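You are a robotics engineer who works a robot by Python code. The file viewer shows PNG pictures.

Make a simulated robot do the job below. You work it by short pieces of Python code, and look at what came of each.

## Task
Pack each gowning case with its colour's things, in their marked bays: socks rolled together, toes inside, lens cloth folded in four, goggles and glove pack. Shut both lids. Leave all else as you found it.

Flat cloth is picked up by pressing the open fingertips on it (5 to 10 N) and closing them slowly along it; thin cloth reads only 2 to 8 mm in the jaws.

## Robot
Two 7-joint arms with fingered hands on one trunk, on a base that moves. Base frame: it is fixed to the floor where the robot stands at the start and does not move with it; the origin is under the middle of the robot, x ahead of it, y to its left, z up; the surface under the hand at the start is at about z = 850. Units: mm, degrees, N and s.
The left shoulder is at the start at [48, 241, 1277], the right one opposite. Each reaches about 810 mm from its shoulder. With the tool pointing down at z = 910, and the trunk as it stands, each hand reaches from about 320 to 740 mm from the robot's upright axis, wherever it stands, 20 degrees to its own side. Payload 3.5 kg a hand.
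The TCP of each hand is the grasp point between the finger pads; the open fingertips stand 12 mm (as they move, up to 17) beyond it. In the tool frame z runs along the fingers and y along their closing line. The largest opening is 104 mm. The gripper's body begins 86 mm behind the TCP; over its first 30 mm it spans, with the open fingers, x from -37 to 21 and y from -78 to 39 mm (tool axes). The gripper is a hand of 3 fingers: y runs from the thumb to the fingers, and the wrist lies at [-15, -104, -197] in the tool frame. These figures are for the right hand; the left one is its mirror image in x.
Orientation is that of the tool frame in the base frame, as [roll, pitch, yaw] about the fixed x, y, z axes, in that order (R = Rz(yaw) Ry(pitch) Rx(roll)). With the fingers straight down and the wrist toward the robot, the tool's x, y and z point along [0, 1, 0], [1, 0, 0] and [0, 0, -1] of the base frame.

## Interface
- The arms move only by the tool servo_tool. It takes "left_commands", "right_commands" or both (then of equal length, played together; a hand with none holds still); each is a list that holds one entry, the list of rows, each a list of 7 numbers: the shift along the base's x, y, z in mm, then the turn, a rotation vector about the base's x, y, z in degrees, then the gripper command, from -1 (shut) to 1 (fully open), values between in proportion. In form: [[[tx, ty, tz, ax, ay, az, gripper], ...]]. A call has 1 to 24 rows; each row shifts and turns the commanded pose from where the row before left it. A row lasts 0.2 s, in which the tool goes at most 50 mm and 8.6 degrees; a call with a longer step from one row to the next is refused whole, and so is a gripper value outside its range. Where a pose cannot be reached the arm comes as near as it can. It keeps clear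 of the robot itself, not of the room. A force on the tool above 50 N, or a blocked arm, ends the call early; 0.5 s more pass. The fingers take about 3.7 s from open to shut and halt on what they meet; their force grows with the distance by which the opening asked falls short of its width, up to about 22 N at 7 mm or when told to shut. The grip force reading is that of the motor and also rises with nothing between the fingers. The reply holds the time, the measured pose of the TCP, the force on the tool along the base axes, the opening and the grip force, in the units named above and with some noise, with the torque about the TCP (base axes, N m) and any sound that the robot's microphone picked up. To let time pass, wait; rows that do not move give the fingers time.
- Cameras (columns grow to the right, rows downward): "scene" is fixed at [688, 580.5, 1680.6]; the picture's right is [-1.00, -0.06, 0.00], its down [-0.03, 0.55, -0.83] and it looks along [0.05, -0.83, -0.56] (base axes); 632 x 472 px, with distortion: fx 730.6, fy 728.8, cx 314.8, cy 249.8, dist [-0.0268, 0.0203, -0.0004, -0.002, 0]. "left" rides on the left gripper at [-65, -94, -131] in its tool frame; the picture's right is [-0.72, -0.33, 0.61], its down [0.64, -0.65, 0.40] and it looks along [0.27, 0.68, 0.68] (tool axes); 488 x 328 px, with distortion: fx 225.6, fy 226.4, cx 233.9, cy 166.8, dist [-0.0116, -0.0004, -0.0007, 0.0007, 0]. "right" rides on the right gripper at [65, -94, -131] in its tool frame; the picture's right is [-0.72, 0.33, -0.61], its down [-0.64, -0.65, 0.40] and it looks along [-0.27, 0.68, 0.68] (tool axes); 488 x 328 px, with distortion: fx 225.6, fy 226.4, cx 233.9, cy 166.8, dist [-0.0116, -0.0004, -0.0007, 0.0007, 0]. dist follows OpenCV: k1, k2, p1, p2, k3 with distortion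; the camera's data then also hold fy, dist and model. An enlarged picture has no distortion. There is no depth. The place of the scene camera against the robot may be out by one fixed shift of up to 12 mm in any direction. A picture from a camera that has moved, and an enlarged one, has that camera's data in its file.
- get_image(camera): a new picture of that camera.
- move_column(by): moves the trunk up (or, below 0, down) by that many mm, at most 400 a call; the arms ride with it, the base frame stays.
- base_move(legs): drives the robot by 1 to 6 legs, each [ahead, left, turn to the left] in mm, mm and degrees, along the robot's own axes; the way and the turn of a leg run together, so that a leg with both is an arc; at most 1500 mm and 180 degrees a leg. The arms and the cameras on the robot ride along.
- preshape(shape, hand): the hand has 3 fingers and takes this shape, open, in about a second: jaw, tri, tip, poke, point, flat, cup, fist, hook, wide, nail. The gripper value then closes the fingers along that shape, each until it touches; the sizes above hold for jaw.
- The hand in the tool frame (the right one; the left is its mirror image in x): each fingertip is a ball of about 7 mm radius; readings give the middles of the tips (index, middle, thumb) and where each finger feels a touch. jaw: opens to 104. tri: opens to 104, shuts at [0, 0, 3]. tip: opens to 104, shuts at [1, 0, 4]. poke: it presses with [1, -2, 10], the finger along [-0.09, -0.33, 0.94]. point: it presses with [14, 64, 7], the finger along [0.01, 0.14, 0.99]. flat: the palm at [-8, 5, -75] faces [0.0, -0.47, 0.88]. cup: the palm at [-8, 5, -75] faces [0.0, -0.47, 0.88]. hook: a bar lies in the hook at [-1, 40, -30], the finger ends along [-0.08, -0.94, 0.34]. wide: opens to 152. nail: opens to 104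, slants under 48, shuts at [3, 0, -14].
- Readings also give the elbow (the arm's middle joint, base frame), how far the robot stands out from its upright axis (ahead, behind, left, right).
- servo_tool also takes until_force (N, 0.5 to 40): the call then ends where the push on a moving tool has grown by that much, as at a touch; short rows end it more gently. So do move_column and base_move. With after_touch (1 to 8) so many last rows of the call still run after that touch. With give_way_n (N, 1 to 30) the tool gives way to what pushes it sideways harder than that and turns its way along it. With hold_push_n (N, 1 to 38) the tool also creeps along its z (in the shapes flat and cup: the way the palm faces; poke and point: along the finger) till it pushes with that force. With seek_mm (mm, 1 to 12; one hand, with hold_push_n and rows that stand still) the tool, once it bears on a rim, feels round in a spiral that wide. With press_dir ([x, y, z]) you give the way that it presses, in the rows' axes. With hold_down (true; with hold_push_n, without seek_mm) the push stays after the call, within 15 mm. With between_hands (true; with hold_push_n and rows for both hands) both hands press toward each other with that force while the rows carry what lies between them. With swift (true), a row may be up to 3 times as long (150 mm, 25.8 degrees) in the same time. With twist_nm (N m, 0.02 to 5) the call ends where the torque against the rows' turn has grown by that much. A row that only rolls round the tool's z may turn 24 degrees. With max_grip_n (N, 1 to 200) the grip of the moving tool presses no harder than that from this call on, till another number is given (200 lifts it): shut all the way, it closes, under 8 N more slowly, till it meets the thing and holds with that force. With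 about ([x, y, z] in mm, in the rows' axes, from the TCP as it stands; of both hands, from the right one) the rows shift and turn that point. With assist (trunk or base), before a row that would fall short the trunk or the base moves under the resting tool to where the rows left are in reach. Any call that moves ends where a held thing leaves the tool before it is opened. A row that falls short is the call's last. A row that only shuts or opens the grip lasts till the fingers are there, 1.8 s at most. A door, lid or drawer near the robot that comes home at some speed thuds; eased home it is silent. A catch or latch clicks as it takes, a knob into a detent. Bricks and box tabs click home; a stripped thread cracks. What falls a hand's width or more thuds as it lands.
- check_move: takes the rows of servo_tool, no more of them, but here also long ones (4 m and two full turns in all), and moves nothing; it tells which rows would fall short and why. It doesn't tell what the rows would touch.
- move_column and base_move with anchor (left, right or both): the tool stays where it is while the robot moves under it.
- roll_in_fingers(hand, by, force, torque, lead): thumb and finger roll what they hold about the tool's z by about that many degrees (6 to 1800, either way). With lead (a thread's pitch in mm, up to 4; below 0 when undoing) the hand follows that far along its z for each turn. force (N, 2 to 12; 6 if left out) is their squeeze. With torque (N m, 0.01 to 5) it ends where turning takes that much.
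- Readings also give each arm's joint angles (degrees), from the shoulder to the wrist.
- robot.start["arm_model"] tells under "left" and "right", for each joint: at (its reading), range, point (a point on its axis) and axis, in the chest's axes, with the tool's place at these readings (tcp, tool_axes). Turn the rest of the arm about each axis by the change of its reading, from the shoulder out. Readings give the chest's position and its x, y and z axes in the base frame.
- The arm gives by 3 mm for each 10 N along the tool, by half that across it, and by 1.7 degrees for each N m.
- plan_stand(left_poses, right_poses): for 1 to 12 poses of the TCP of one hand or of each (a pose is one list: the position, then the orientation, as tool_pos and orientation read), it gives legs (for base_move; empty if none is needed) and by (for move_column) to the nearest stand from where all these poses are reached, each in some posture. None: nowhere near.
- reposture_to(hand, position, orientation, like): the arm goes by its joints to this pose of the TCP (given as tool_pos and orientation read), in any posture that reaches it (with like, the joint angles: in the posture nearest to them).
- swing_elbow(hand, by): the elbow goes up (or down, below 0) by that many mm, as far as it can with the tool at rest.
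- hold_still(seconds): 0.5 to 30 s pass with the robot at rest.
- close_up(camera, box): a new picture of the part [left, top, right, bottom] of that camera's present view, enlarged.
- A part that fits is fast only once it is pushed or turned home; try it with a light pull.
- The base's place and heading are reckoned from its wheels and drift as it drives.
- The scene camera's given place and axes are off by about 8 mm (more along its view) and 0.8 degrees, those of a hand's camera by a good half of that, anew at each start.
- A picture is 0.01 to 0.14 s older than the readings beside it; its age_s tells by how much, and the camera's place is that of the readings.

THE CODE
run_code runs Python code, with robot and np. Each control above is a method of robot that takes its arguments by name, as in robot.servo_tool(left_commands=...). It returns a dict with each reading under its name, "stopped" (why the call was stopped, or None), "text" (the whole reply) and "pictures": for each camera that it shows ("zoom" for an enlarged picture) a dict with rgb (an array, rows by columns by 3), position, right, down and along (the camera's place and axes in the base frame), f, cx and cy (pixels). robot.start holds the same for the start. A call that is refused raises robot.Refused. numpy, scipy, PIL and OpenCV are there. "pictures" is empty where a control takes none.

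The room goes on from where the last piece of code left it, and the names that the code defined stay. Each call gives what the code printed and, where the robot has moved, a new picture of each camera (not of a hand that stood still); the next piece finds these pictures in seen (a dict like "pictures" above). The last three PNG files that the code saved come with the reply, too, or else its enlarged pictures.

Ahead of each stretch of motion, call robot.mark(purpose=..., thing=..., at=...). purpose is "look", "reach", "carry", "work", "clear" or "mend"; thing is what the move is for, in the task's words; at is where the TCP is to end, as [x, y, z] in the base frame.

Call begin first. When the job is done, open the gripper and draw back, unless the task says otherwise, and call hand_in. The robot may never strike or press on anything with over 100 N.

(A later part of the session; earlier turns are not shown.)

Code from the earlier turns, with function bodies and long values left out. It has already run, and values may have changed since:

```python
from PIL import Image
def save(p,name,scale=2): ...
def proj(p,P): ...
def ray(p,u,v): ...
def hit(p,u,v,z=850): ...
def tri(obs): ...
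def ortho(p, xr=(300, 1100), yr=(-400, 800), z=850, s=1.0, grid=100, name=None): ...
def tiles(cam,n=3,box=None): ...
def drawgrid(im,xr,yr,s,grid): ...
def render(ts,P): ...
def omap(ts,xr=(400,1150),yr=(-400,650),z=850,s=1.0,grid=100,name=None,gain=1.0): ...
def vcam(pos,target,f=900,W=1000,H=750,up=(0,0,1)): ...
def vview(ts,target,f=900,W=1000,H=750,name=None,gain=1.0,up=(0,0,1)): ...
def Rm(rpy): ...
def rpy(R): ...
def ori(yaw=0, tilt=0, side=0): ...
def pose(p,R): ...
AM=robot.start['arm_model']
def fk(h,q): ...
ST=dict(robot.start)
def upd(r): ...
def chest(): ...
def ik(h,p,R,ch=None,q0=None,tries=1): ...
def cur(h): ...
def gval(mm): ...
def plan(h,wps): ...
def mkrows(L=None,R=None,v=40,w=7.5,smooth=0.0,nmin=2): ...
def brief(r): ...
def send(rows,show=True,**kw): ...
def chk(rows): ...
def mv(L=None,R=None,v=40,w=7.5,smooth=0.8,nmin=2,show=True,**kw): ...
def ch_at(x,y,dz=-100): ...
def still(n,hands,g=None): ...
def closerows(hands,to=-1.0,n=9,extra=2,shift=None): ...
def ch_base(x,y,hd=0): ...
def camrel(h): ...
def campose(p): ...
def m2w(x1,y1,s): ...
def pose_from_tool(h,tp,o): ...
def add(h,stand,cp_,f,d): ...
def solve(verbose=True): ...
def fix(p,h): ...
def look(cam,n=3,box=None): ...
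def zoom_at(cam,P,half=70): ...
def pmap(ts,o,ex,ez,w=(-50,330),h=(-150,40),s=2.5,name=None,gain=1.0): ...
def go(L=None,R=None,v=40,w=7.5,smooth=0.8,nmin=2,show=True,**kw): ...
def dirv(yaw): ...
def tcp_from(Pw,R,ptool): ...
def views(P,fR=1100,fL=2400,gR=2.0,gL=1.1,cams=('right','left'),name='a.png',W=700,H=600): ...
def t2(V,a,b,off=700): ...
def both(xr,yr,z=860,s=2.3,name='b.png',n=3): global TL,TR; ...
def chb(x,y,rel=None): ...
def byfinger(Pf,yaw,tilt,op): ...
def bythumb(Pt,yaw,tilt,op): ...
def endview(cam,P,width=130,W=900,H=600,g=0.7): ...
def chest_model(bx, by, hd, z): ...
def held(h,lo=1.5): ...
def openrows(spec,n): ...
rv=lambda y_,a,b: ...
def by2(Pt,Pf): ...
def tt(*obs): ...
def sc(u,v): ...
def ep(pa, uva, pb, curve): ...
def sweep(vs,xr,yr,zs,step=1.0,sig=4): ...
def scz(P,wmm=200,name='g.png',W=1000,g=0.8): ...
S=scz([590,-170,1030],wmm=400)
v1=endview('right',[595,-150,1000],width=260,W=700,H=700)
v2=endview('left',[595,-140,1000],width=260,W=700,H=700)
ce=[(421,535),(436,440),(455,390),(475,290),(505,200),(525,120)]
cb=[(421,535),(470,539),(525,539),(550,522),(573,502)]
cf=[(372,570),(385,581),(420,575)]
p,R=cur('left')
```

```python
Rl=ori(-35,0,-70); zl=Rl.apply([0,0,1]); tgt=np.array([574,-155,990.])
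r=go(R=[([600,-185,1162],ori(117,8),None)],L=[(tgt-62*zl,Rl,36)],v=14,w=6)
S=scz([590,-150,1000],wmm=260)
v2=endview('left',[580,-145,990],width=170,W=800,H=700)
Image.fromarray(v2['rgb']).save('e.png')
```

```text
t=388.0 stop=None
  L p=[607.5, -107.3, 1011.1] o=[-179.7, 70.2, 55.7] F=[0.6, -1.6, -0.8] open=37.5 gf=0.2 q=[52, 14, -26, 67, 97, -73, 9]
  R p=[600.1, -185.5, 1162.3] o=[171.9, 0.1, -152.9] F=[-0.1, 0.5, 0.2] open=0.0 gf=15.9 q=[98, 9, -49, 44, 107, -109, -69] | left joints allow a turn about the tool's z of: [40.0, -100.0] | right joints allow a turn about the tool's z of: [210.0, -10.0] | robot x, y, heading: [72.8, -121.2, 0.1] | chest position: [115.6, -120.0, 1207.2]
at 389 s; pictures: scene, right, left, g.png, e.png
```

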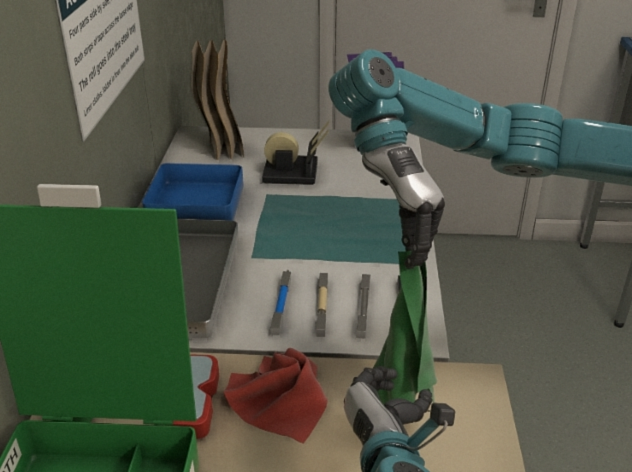

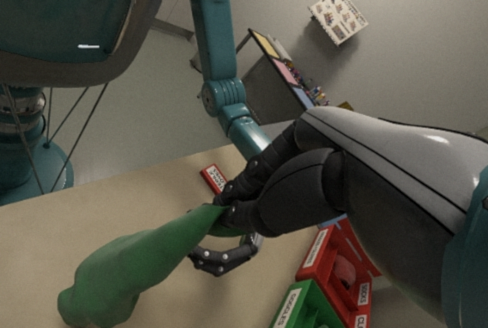

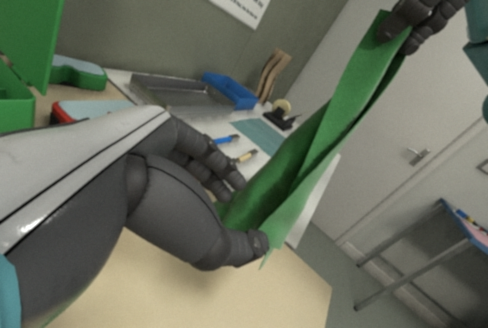

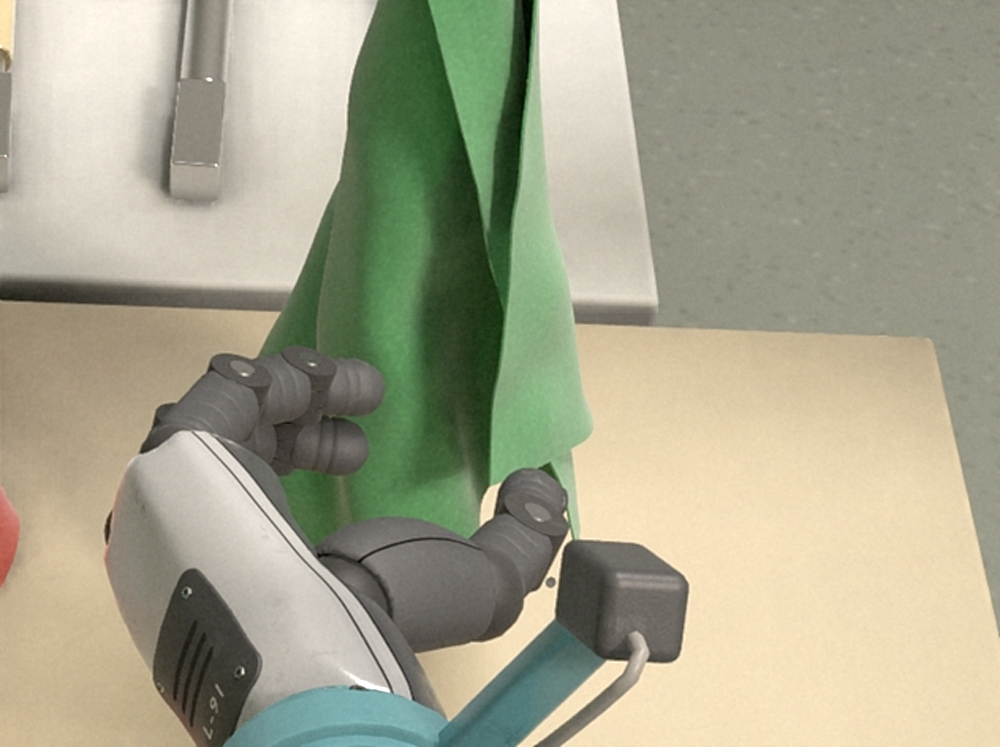

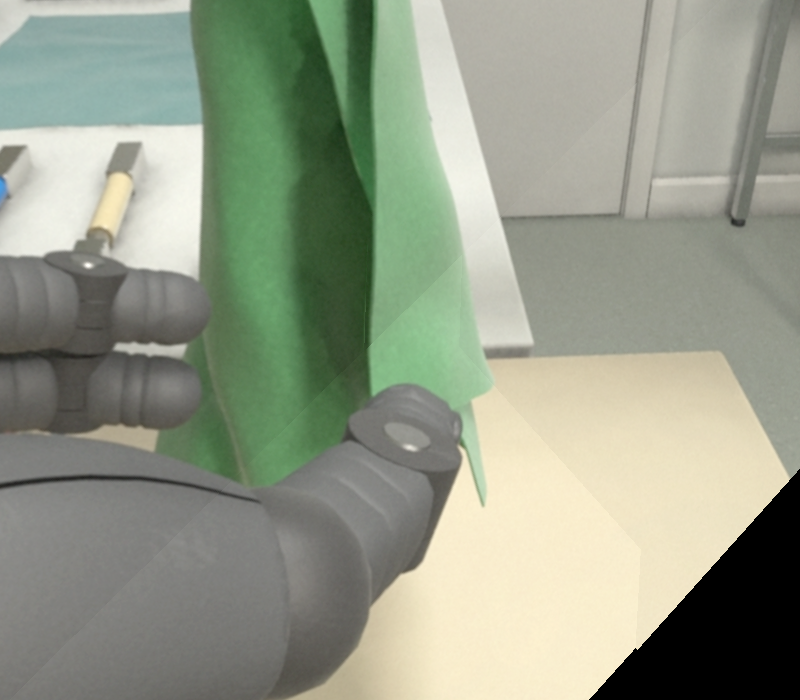

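```python
for z in (965,969,973): 
    X=hit(S,490,485,z); print(z,X.round(1),np.linalg.norm(X-[600,-185,1162]).round(1),proj(v2,np.array([X])).round())
print(np.linalg.norm(np.array([618.3,-140.3,969.4])-[600,-185,1162]))
print('fold corner',tt((S,592,432),(v2,492,386)))
print('edge',[hit(S,u,v,z).round(0).tolist() for u,v,z in [(520,472,966),(550,458,962)]])
print(S['position'],v2['position'])
```

```text
965 [ 590.5 -146.4  965. ] 201.0 [[354. 437.]]
969 [ 591.  -142.4  969. ] 197.9 [[351. 435.]]
973 [ 591.6 -138.3  973. ] 194.9 [[348. 433.]]
198.56419616839287
fold corner ([557.2, -179.6, 953.3], array([3., 3.]))
edge [[582.0, -151.0, 966.0], [574.0, -160.0, 962.0]]
[ 688.   580.5 1680.6] [ 587.8   26.3 1111.4]
at 389 s; pictures: none, as the robot has not moved
```

```python
Rl=ori(-37,0,-70); zl=Rl.apply([0,0,1]); yl=Rl.apply([0,1,0]); tgt=np.array([579,-160,991.])
r=go(L=[(tgt-30*zl-5*yl,Rl,24),(tgt-5*yl,Rl,22)],v=9,w=6)
S=scz([590,-150,1000],wmm=200)
v2=endview('left',[580,-155,990],width=130,W=800,H=700)
Image.fromarray(v2['rgb']).save('e.png')
```

```text
t=394.5 stop=None
  L p=[575.0, -156.9, 990.6] o=[178.8, 69.9, 52.0] F=[1.0, -1.2, -0.9] open=22.2 gf=0.1 q=[48, 10, -29, 73, 93, -69, 10]
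  R p=[600.2, -185.7, 1162.3] o=[171.9, 0.1, -153.0] F=[-0.2, 0.6, 0.2] open=0.0 gf=15.9 q=[98, 9, -49, 44, 107, -108, -69] | left joints allow a turn about the tool's z of: [50.0, -110.0] | robot x, y, heading: [72.8, -121.3, 0.1] | chest position: [115.6, -120.0, 1207.2]
at 396 s; pictures: scene, left, g.png, e.png
```

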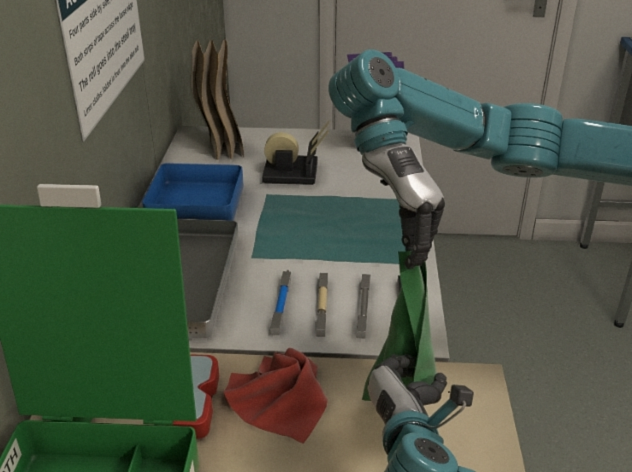

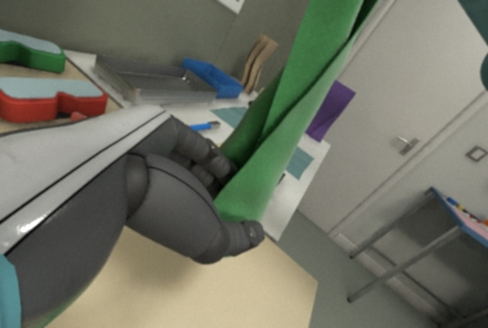

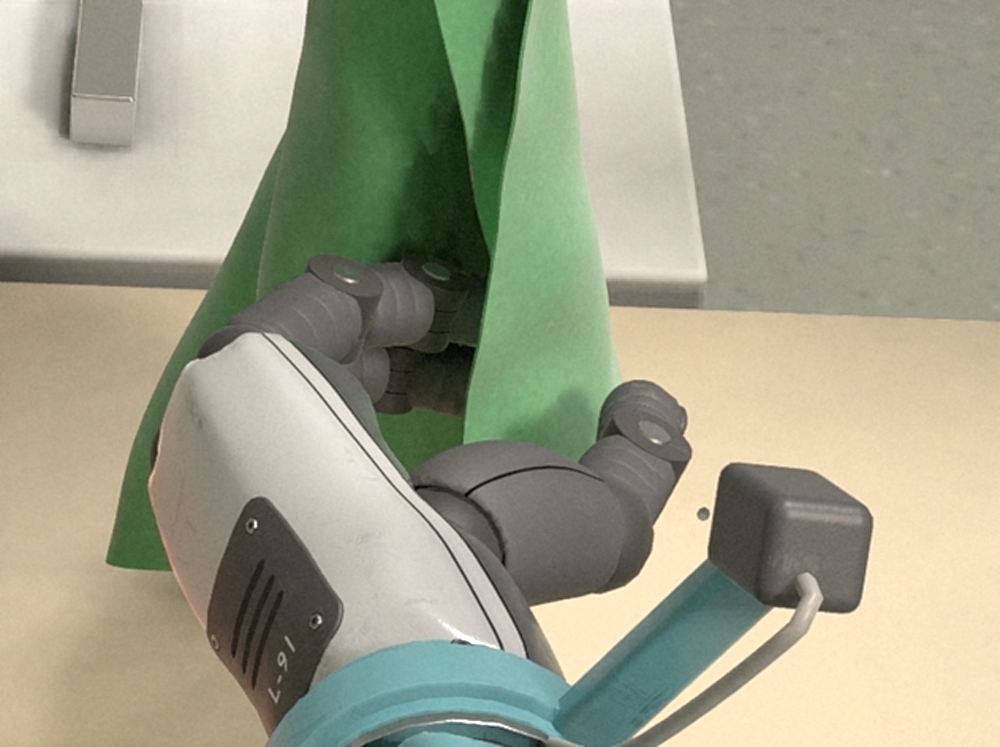

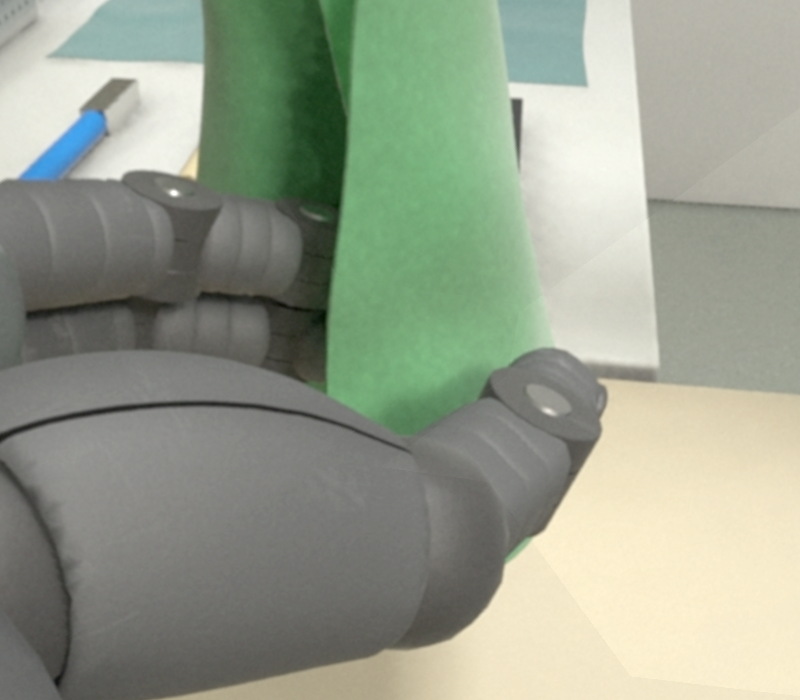

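```python
r=send(closerows(['left'],n=6,extra=3,shift={'left':-2*yl}),max_grip_n=16)
print(ST['left_fingertips'])
pl,_=cur('left'); pr,_=cur('right'); D0=np.linalg.norm(pl-pr); print(D0)
robot.mark(purpose='work',thing='green lens cloth',at=[560,22,1100])
Rw=[];Lw=[]
for f,ang,yr,yl_,sl,sr in [(0.25,32,92,-26,-62,3),(0.5,52,60,-15,-48,9),(0.75,72,28,-6,-33,15),(1,90,0,0,-20,20)]:
    PR=np.array([600,-185,1162])*(1-f)+np.array([560,-145,1110])*f
    a=np.radians(ang); d=np.array([-0.12*(1-f),np.sin(a),-np.cos(a)]); d/=np.linalg.norm(d)
    Rw.append((PR,ori(yr,8*(1-f),sr),None)); Lw.append((PR+165*d,ori(yl_,0,sl),None))
r=go(R=Rw,L=Lw,v=18,w=6)
S=scz([560,-60,1020],wmm=420)
v1=endview('right',[560,-60,1020],width=300,W=700,H=700); v2=endview('left',[560,-60,1020],width=300,W=700,H=700)
Image.fromarray(np.hstack([v1['rgb'],v2['rgb']])).save('e.png')
```

```text
t=403.2 stop=None
  L p=[573.3, -156.0, 991.1] o=[178.8, 70.0, 51.9] F=[1.4, -2.2, 1.2] open=0.0 gf=16.3 q=[47, 11, -29, 73, 93, -69, 10]
  R p=[600.3, -185.6, 1161.8] o=[171.9, 0.1, -153.0] F=[-0.6, 1.0, -1.9] open=0.0 gf=15.4 q=[98, 9, -49, 44, 107, -108, -69] | left_mean force: [1.23, -1.8, 0.97] | right_mean force: [-0.62, 0.77, -1.46] | left joints allow a turn about the tool's z of: [50.0, -110.0] | robot x, y, heading: [72.8, -121.3, 0.1] | chest position: [115.6, -120.0, 1207.2]
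[[-7.2, 2.1, 3.9], [10.6, 2.4, 4.3], [0.8, -6.1, 4.3]]
175.3386722888022
t=407.8 stop=None
  L p=[559.8, 20.2, 1109.8] o=[-179.6, 20.0, 90.1] F=[0.0, -3.0, -1.2] open=0.0 gf=15.8 q=[68, 37, -34, 121, 57, -100, 65]
  R p=[560.3, -145.0, 1109.8] o=[180.0, -20.1, 90.2] F=[0.2, 2.3, 0.3] open=0.0 gf=15.6 q=[91, 29, -66, 115, 58, -88, 86] | left joints allow a turn about the tool's z of: [210.0, -150.0] | right joints allow a turn about the tool's z of: [140.0, -210.0] | robot x, y, heading: [72.8, -121.2, 0.1] | chest position: [115.7, -120.0, 1207.2]
at 408 s; pictures: scene, right, left, g.png, e.png
```

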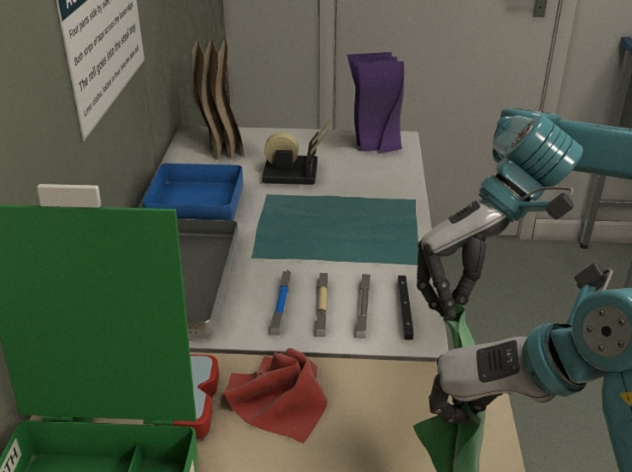

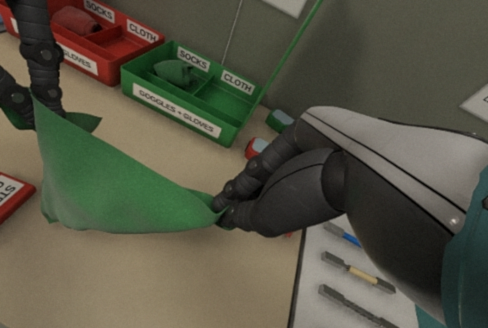

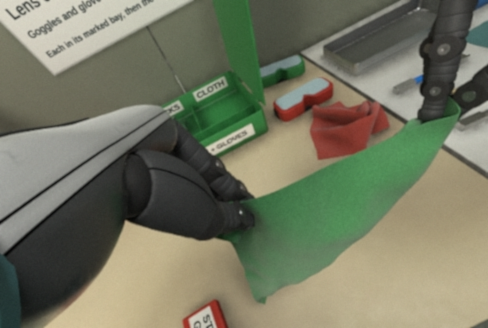

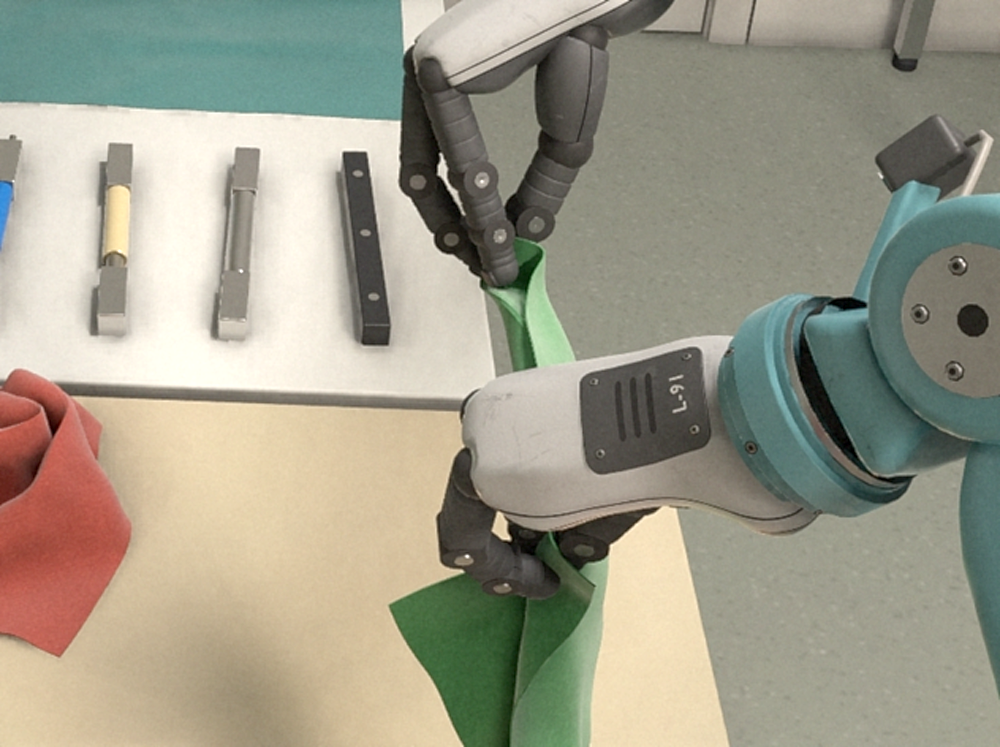

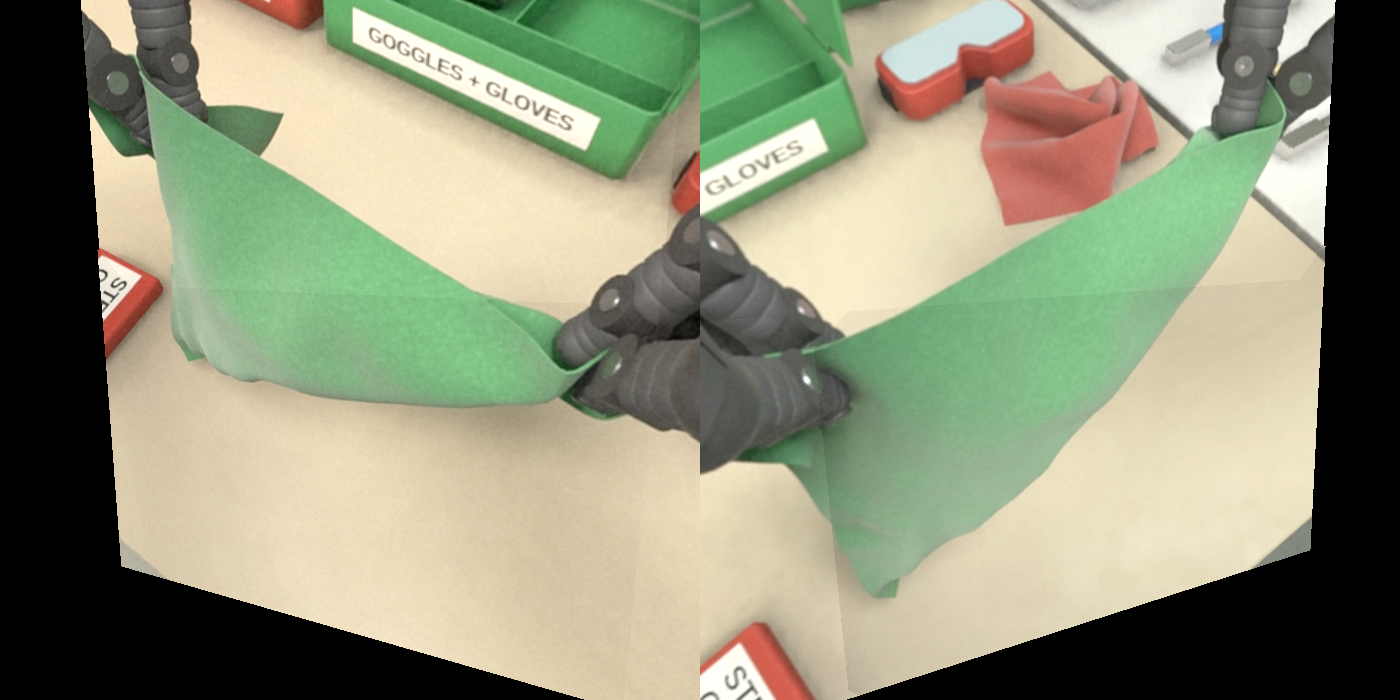

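```python
print('D',tt((S,390,607),(v1,283,113)))
print('C',tt((v1,190,360),(v2,195,597)))
a=endview('right',[560,15,1100],width=110,W=600,H=500); b=endview('left',[560,-140,1100],width=110,W=600,H=500)
c=endview('left',[560,20,1105],width=90,W=600,H=500); d=endview('right',[560,-145,1105],width=90,W=600,H=500)
Image.fromarray(np.vstack([np.hstack([a['rgb'],b['rgb']]),np.hstack([c['rgb'],d['rgb']])])).save('e.png')
S2=scz([575,10,1070],wmm=130)
print(ST['left_fingertips'],ST['right_fingertips'],ST.get('left_touch'),ST.get('right_touch'))
```

```text
D ([612.5, 13.3, 1070.0], array([0.3, 0.3]))
C ([543.2, 63.7, 881.9], array([2.8, 2.8]))
[[-6.3, 1.5, 3.8], [11.0, 0.9, 2.7], [2.1, -4.6, 3.3]] [[8.7, -2.4, 3.2], [-11.6, 3.2, 5.3], [-1.2, -5.8, 3.2]] [[-9.1, 15.6, 12.4], None, None] [None, None, [2.5, -30.2, 11.8]]
at 408 s; pictures: e.png, g.png
```

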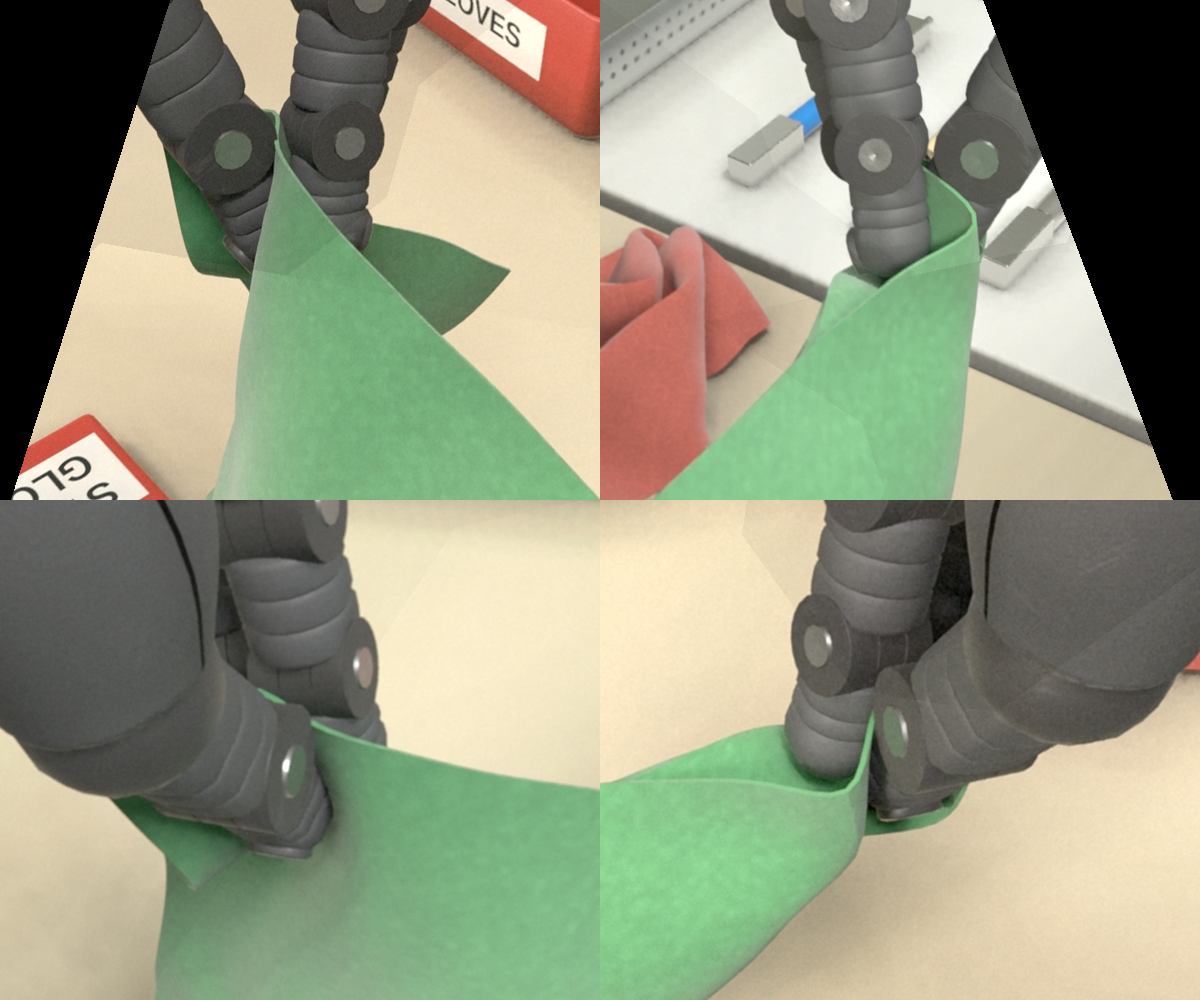

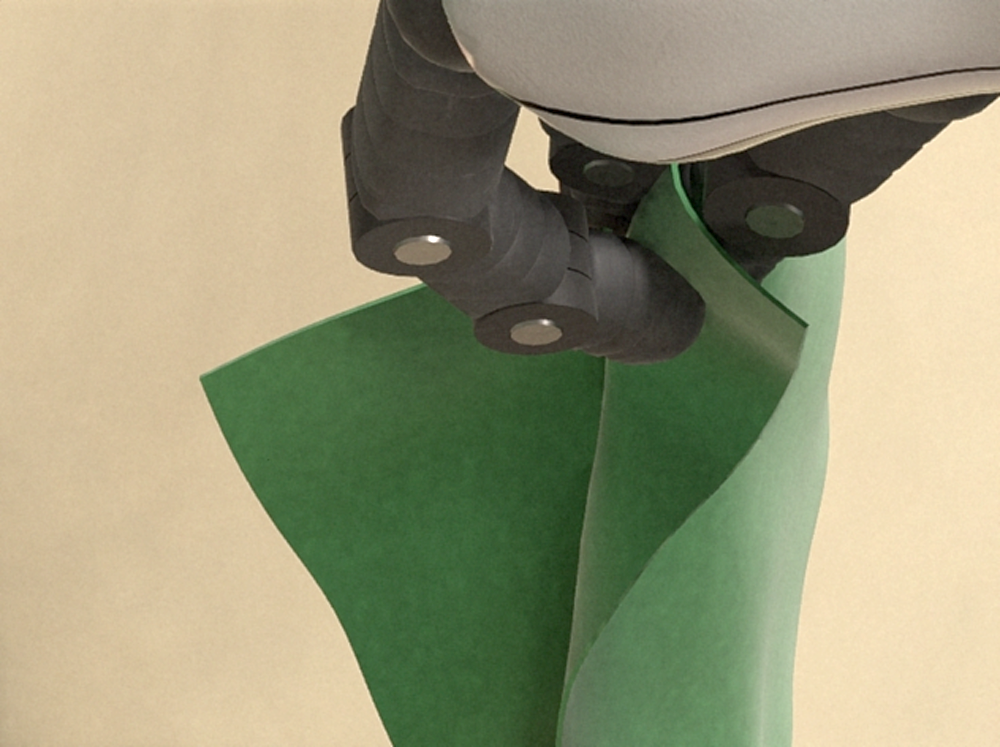

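```python
robot.mark(purpose='mend',thing='green lens cloth',at=[570,-112,988])
Rw=[];Lw=[]
for f,ang,yr,yl_,sl,sr in [(0.33,65,8,-3,-38,16),(0.66,40,16,-6,-56,10),(1,16,24,-8,-72,5)]:
    PR=np.array([560,-145,1110])*(1-f)+np.array([572,-158,1148])*f
    a=np.radians(ang); d=np.array([-0.01,np.sin(a),-np.cos(a)])
    Rw.append((PR,ori(yr,0,sr),None)); Lw.append((PR+165*d,ori(yl_,0,sl),None))
r=go(R=Rw,L=Lw,v=20,w=6)
S=scz([580,-130,1030],wmm=330)
v2=endview('left',[575,-130,1020],width=240,W=800,H=800)
Image.fromarray(v2['rgb']).save('e.png')
```

```text
t=410.6 stop=None
  L p=[570.6, -113.0, 989.5] o=[-179.4, 71.9, 82.7] F=[-1.1, -1.0, -1.3] open=0.0 gf=16.4 q=[29, 24, -28, 105, 69, -43, 45]
  R p=[572.4, -158.7, 1148.4] o=[-179.9, -5.0, 113.8] F=[-0.4, 0.7, -1.0] open=0.0 gf=15.9 q=[99, 26, -66, 104, 71, -87, 52] | left joints allow a turn about the tool's z of: [120.0, -170.0] | right joints allow a turn about the tool's z of: [130.0, -120.0] | robot x, y, heading: [72.8, -121.2, 0.1] | chest position: [115.7, -120.1, 1207.3]
at 411 s; pictures: scene, right, left, g.png, e.png
```

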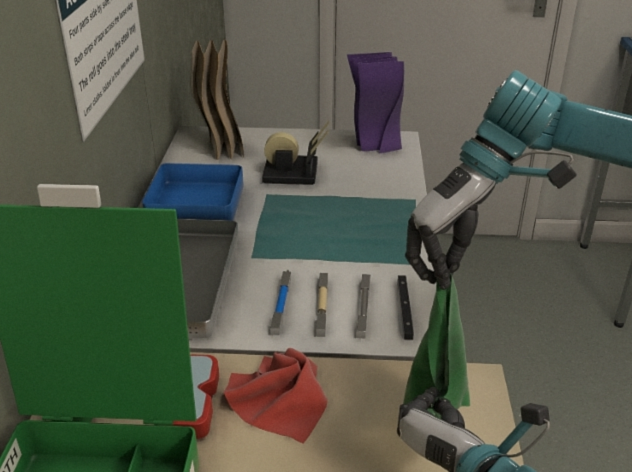

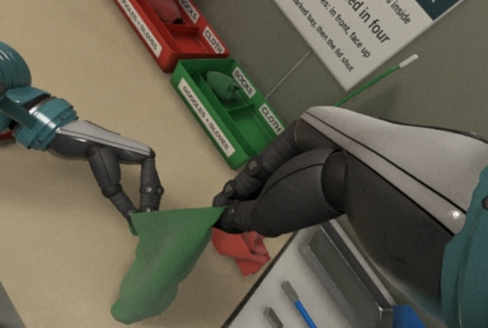

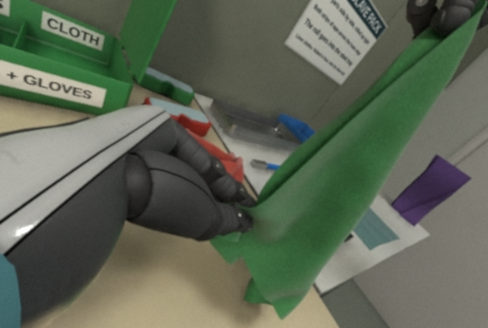

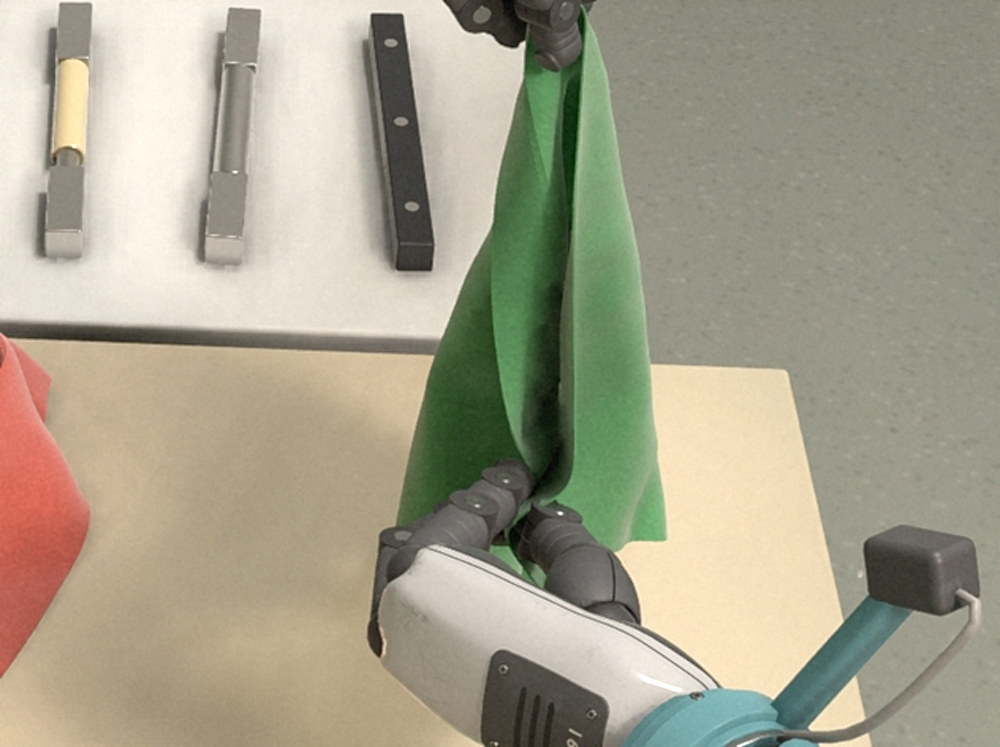

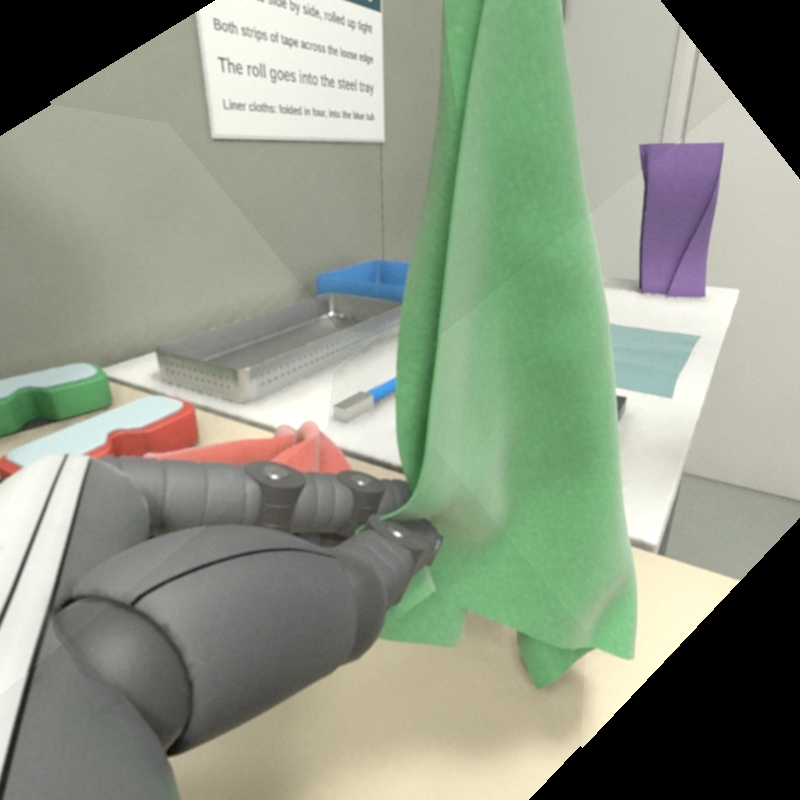

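```python
pl,Rl=cur('left'); yl=Rl.apply([0,1,0]); zl=Rl.apply([0,0,1])
r=send(openrows({'left':(18,-7*yl,[0,0,0])},5))
S=scz([575,-125,1000],wmm=200)
v2=endview('left',[572,-120,995],width=150,W=700,H=700); v1=endview('right',[572,-120,995],width=150,W=700,H=700)
Image.fromarray(np.hstack([v1['rgb'],v2['rgb']])).save('e.png')
```

```text
t=412.3 stop=None
  L p=[564.3, -111.5, 989.1] o=[-179.4, 71.7, 82.8] F=[-0.7, -1.5, -1.1] open=18.6 gf=0.0 q=[28, 25, -28, 107, 68, -43, 46]
  R p=[572.4, -158.8, 1148.4] o=[-179.9, -5.0, 113.7] F=[-0.5, 0.5, -0.8] open=0.0 gf=15.8 q=[99, 26, -66, 104, 71, -87, 52] | left joints allow a turn about the tool's z of: [130.0, -170.0] | robot x, y, heading: [72.8, -121.2, 0.1] | chest position: [115.6, -120.1, 1207.3]
at 413 s; pictures: scene, left, g.png, e.png
```

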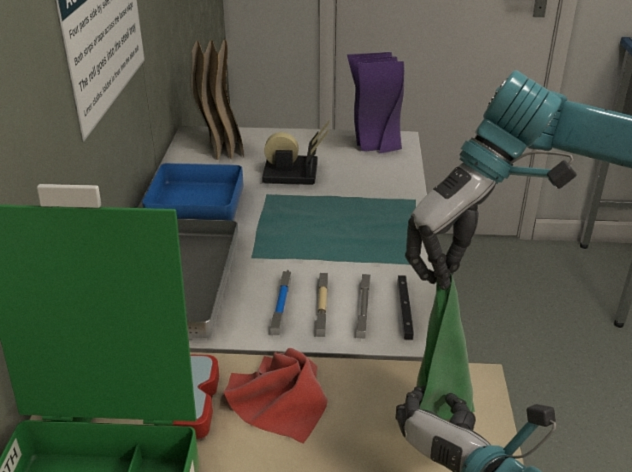

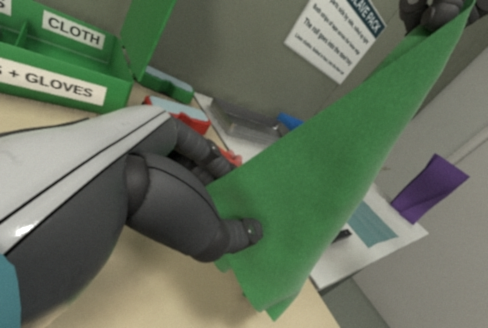

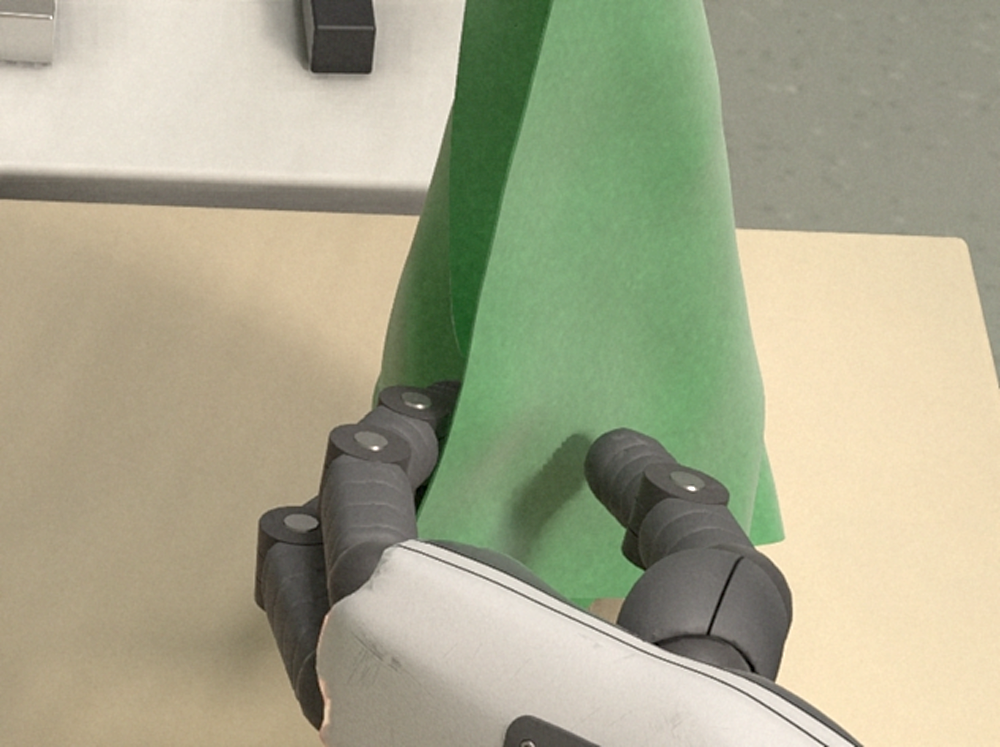

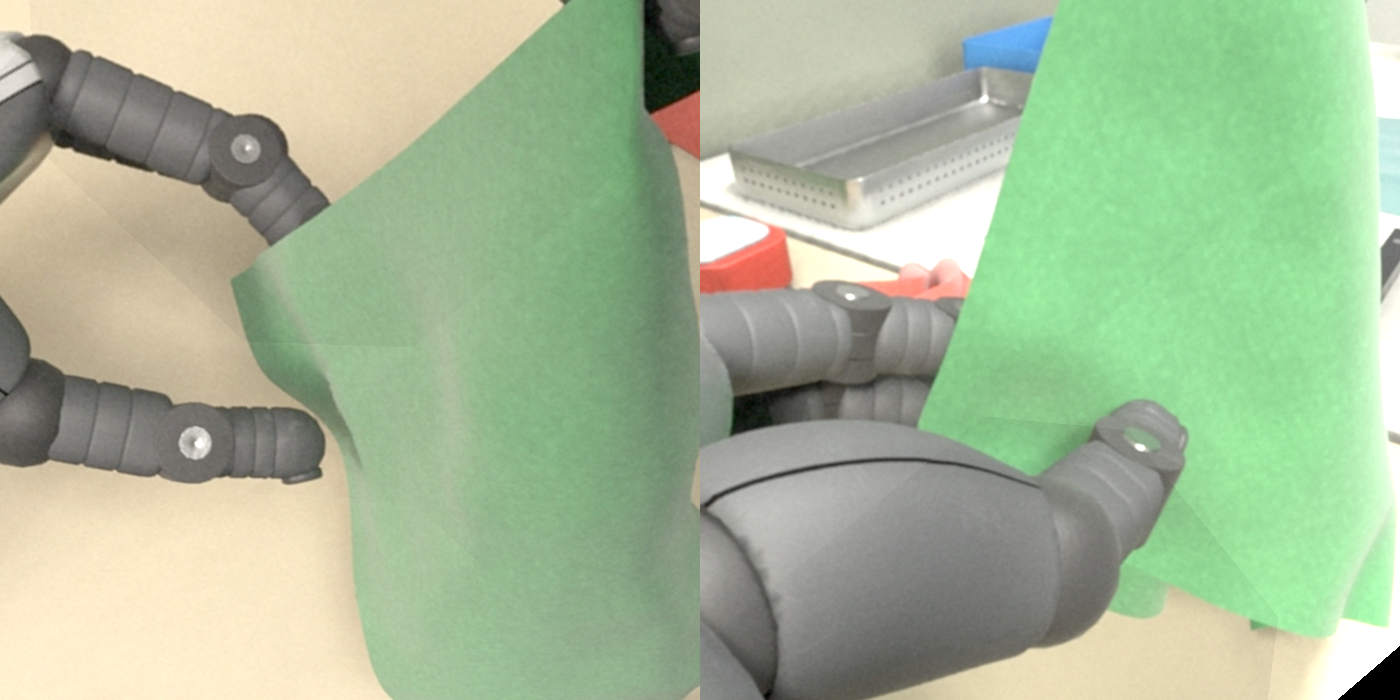

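```python
pl,Rl=cur('left')
def tl(X,h='left'): 
    p,R=cur(h); return R.inv().apply(np.array(X)-p).round(1)
ce=[(552,0),(510,170),(480,300),(455,420),(418,520),(412,545)]
for uv in [(233,281),(260,255),(330,205),(420,140),(500,72)]:
    X,e=ep(v1,uv,S,ce); print(uv,X,e,tl(X))
ce=[(355,20),(310,170),(280,260),(255,330),(220,425),(212,450)]
for uv in [(233,281),(260,255),(330,205),(420,140),(500,72)]:
    X,e=ep(v1,uv,v2,ce); print(uv,X,e,tl(X))
print(ST['left_fingertips'])
```

```text
(233, 281) [589.3 -90.8 985.3] 4.29 [ 11.   22.  -21.5]
(260, 255) [592.8 -93.5 985.5] 0.08 [ 10.1  25.8 -19.5]
(330, 205) [ 581.4 -113.7 1042.4] 0.05 [-50.6  17.1 -16.9]
(420, 140) [ 573.2 -130.8 1088.6] 0.07 [-100.1   11.1  -14.2]
(500, 72) [ 577.9 -136.8 1093. ] 7.15 [-106.    16.6  -10.6]
(233, 281) [ 578.8  -92.3 1000.8] 0.01 [ -4.6  11.7 -23.6]
(260, 255) [ 568.2 -103.9 1042.3] 0.01 [-48.    2.7 -24.4]
(330, 205) [ 570.4 -117.2 1062.6] 1.21 [-71.3   6.6 -18.5]
(420, 140) [ 583.5 -130.6 1061.2] 4.85 [-73.6  21.4  -7.2]
(500, 72) [ 596.2 -142.8 1060.5] 9.05 [-76.3  35.6   2.9]
[[-5.9, 16.7, 3.8], [10.8, 14.5, 4.2], [-0.4, -17.0, 3.2]]
at 413 s; pictures: none, as the robot has not moved
```

```python
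r=go(L=[([556,-110,988],ori(-26,0,-72),14)],v=6,w=5)
r=send(closerows(['left'],n=4,extra=3,shift={'left':[-2,2,0]}),max_grip_n=16)
print(ST['left_fingertips'])
S=scz([575,-125,1000],wmm=200)
v2=endview('left',[572,-120,995],width=150,W=700,H=700); v1=endview('right',[572,-120,995],width=150,W=700,H=700)
Image.fromarray(np.hstack([v1['rgb'],v2['rgb']])).save('e.png')
```

```text
t=414.3 stop=None
  L p=[554.8, -109.9, 989.3] o=[-180.0, 72.4, 63.6] F=[0.4, -1.8, -1.5] open=15.4 gf=0.1 q=[37, 23, -29, 91, 95, -57, 20]
  R p=[572.4, -158.7, 1148.4] o=[-179.9, -5.0, 113.7] F=[-0.4, 0.6, -1.0] open=0.0 gf=16.7 q=[99, 26, -66, 104, 71, -87, 52] | left joints allow a turn about the tool's z of: [80.0, -140.0] | robot x, y, heading: [72.8, -121.3, 0.1] | chest position: [115.6, -120.0, 1207.3]
t=416.9 stop=None
  L p=[553.2, -108.0, 988.2] o=[179.3, 72.4, 63.2] F=[0.6, -1.6, -1.0] open=3.4 gf=15.9 q=[37, 23, -29, 92, 95, -57, 20]
  R p=[572.4, -158.7, 1148.4] o=[-179.9, -5.0, 113.7] F=[-0.3, 0.7, -1.0] open=0.0 gf=16.0 q=[99, 26, -66, 104, 71, -87, 52] | left_mean force: [0.49, -1.57, -0.95] | right_mean force: [-0.41, 0.75, -1.01] | left joints allow a turn about the tool's z of: [80.0, -140.0] | robot x, y, heading: [72.8, -121.2, 0.1] | chest position: [115.6, -120.0, 1207.3]
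[[-6.4, 8.3, 3.4], [11.4, 4.7, 2.6], [-0.5, -2.4, 0.9]]
at 417 s; pictures: scene, left, g.png, e.png
```

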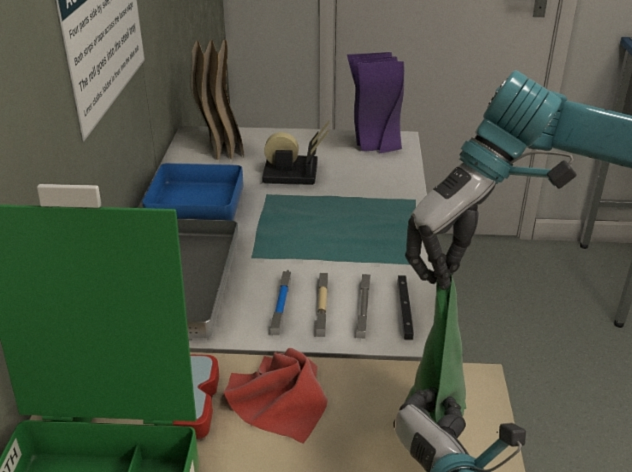

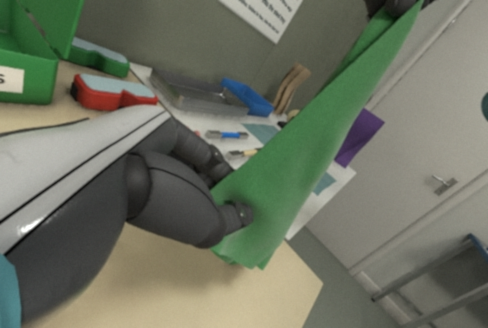

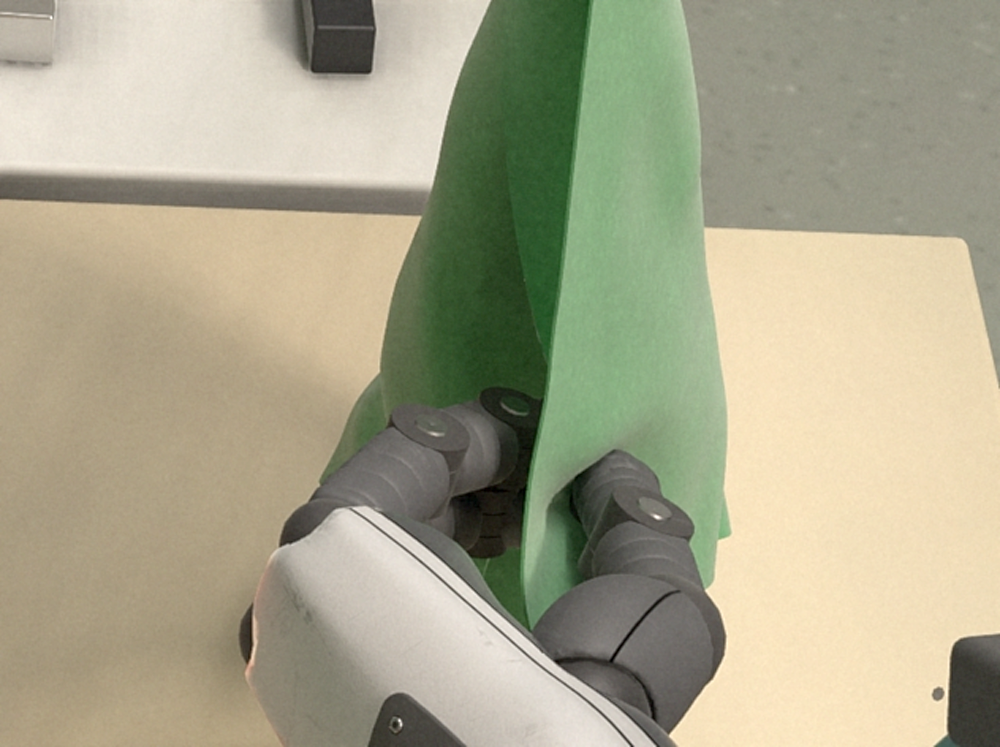

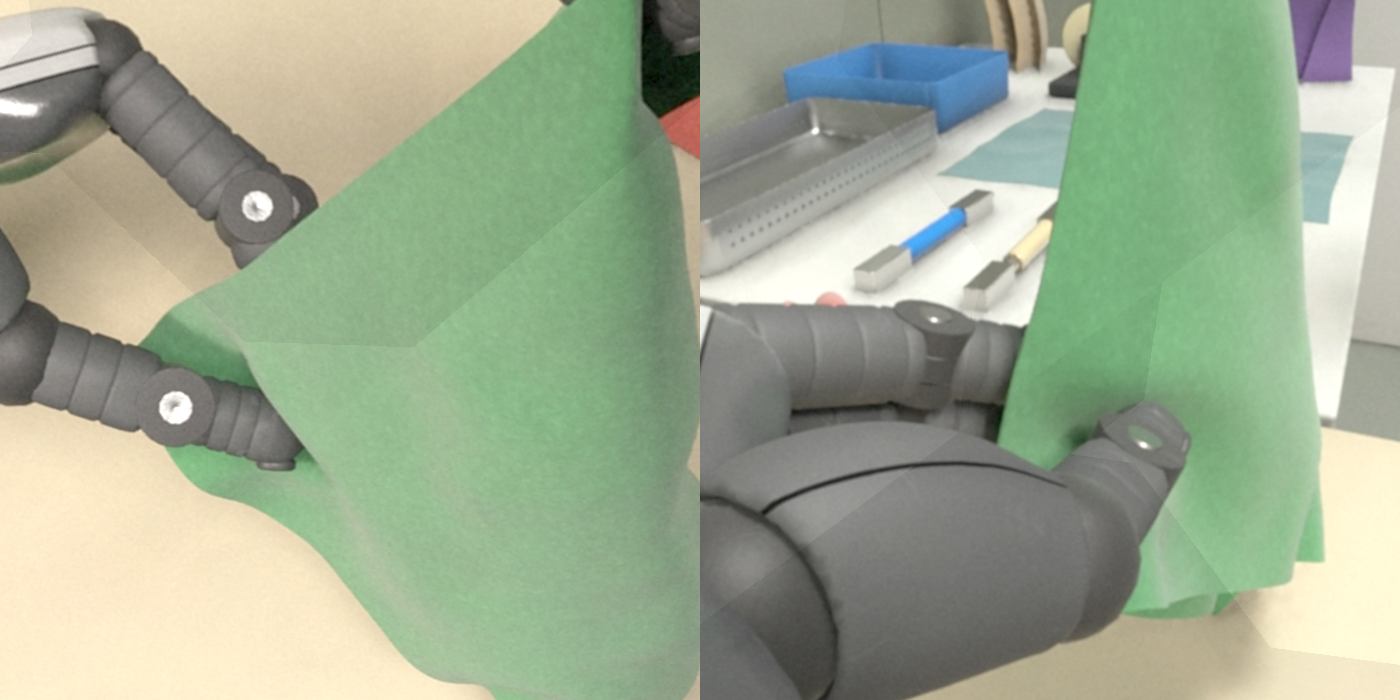

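```python
pl,_=cur('left'); pr,_=cur('right'); D0=np.linalg.norm(pl-pr); print(D0)
robot.mark(purpose='work',thing='green lens cloth',at=[550,22,1100])
Rw=[];Lw=[]
for f,ang,yr,yl_,sl,sr in [(0.33,38,16,-17,-58,9),(0.66,64,8,-8,-40,14),(1,90,0,0,-20,20)]:
    PR=np.array([572,-158,1148])*(1-f)+np.array([550,-143,1100])*f
    a=np.radians(ang); d=np.array([-0.11*(1-f),np.sin(a),-np.cos(a)]); d/=np.linalg.norm(d)
    Rw.append((PR,ori(yr,0,sr),None)); Lw.append((PR+163*d,ori(yl_,0,sl),None))
r=go(R=Rw,L=Lw,v=18,w=6)
S=scz([560,-60,1020],wmm=420)
v1=endview('right',[550,-60,1020],width=300,W=700,H=700); v2=endview('left',[550,-60,1020],width=300,W=700,H=700)
Image.fromarray(np.hstack([v1['rgb'],v2['rgb']])).save('e.png')
```

```text
169.12471729466398
t=420.0 stop=None
  L p=[550.0, 19.7, 1100.2] o=[-179.7, 19.9, 90.3] F=[-0.1, -1.7, -1.1] open=3.8 gf=16.3 q=[68, 40, -37, 124, 58, -97, 68]
  R p=[549.8, -142.4, 1100.4] o=[179.9, -19.9, 90.1] F=[-0.2, 0.8, 0.0] open=0.0 gf=15.6 q=[90, 29, -67, 118, 57, -89, 88] | left joints allow a turn about the tool's z of: [220.0, -150.0] | right joints allow a turn about the tool's z of: [140.0, -220.0] | robot x, y, heading: [72.8, -121.3, 0.1] | chest position: [115.6, -120.1, 1207.3]
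at 420 s; pictures: scene, right, left, g.png, e.png
```

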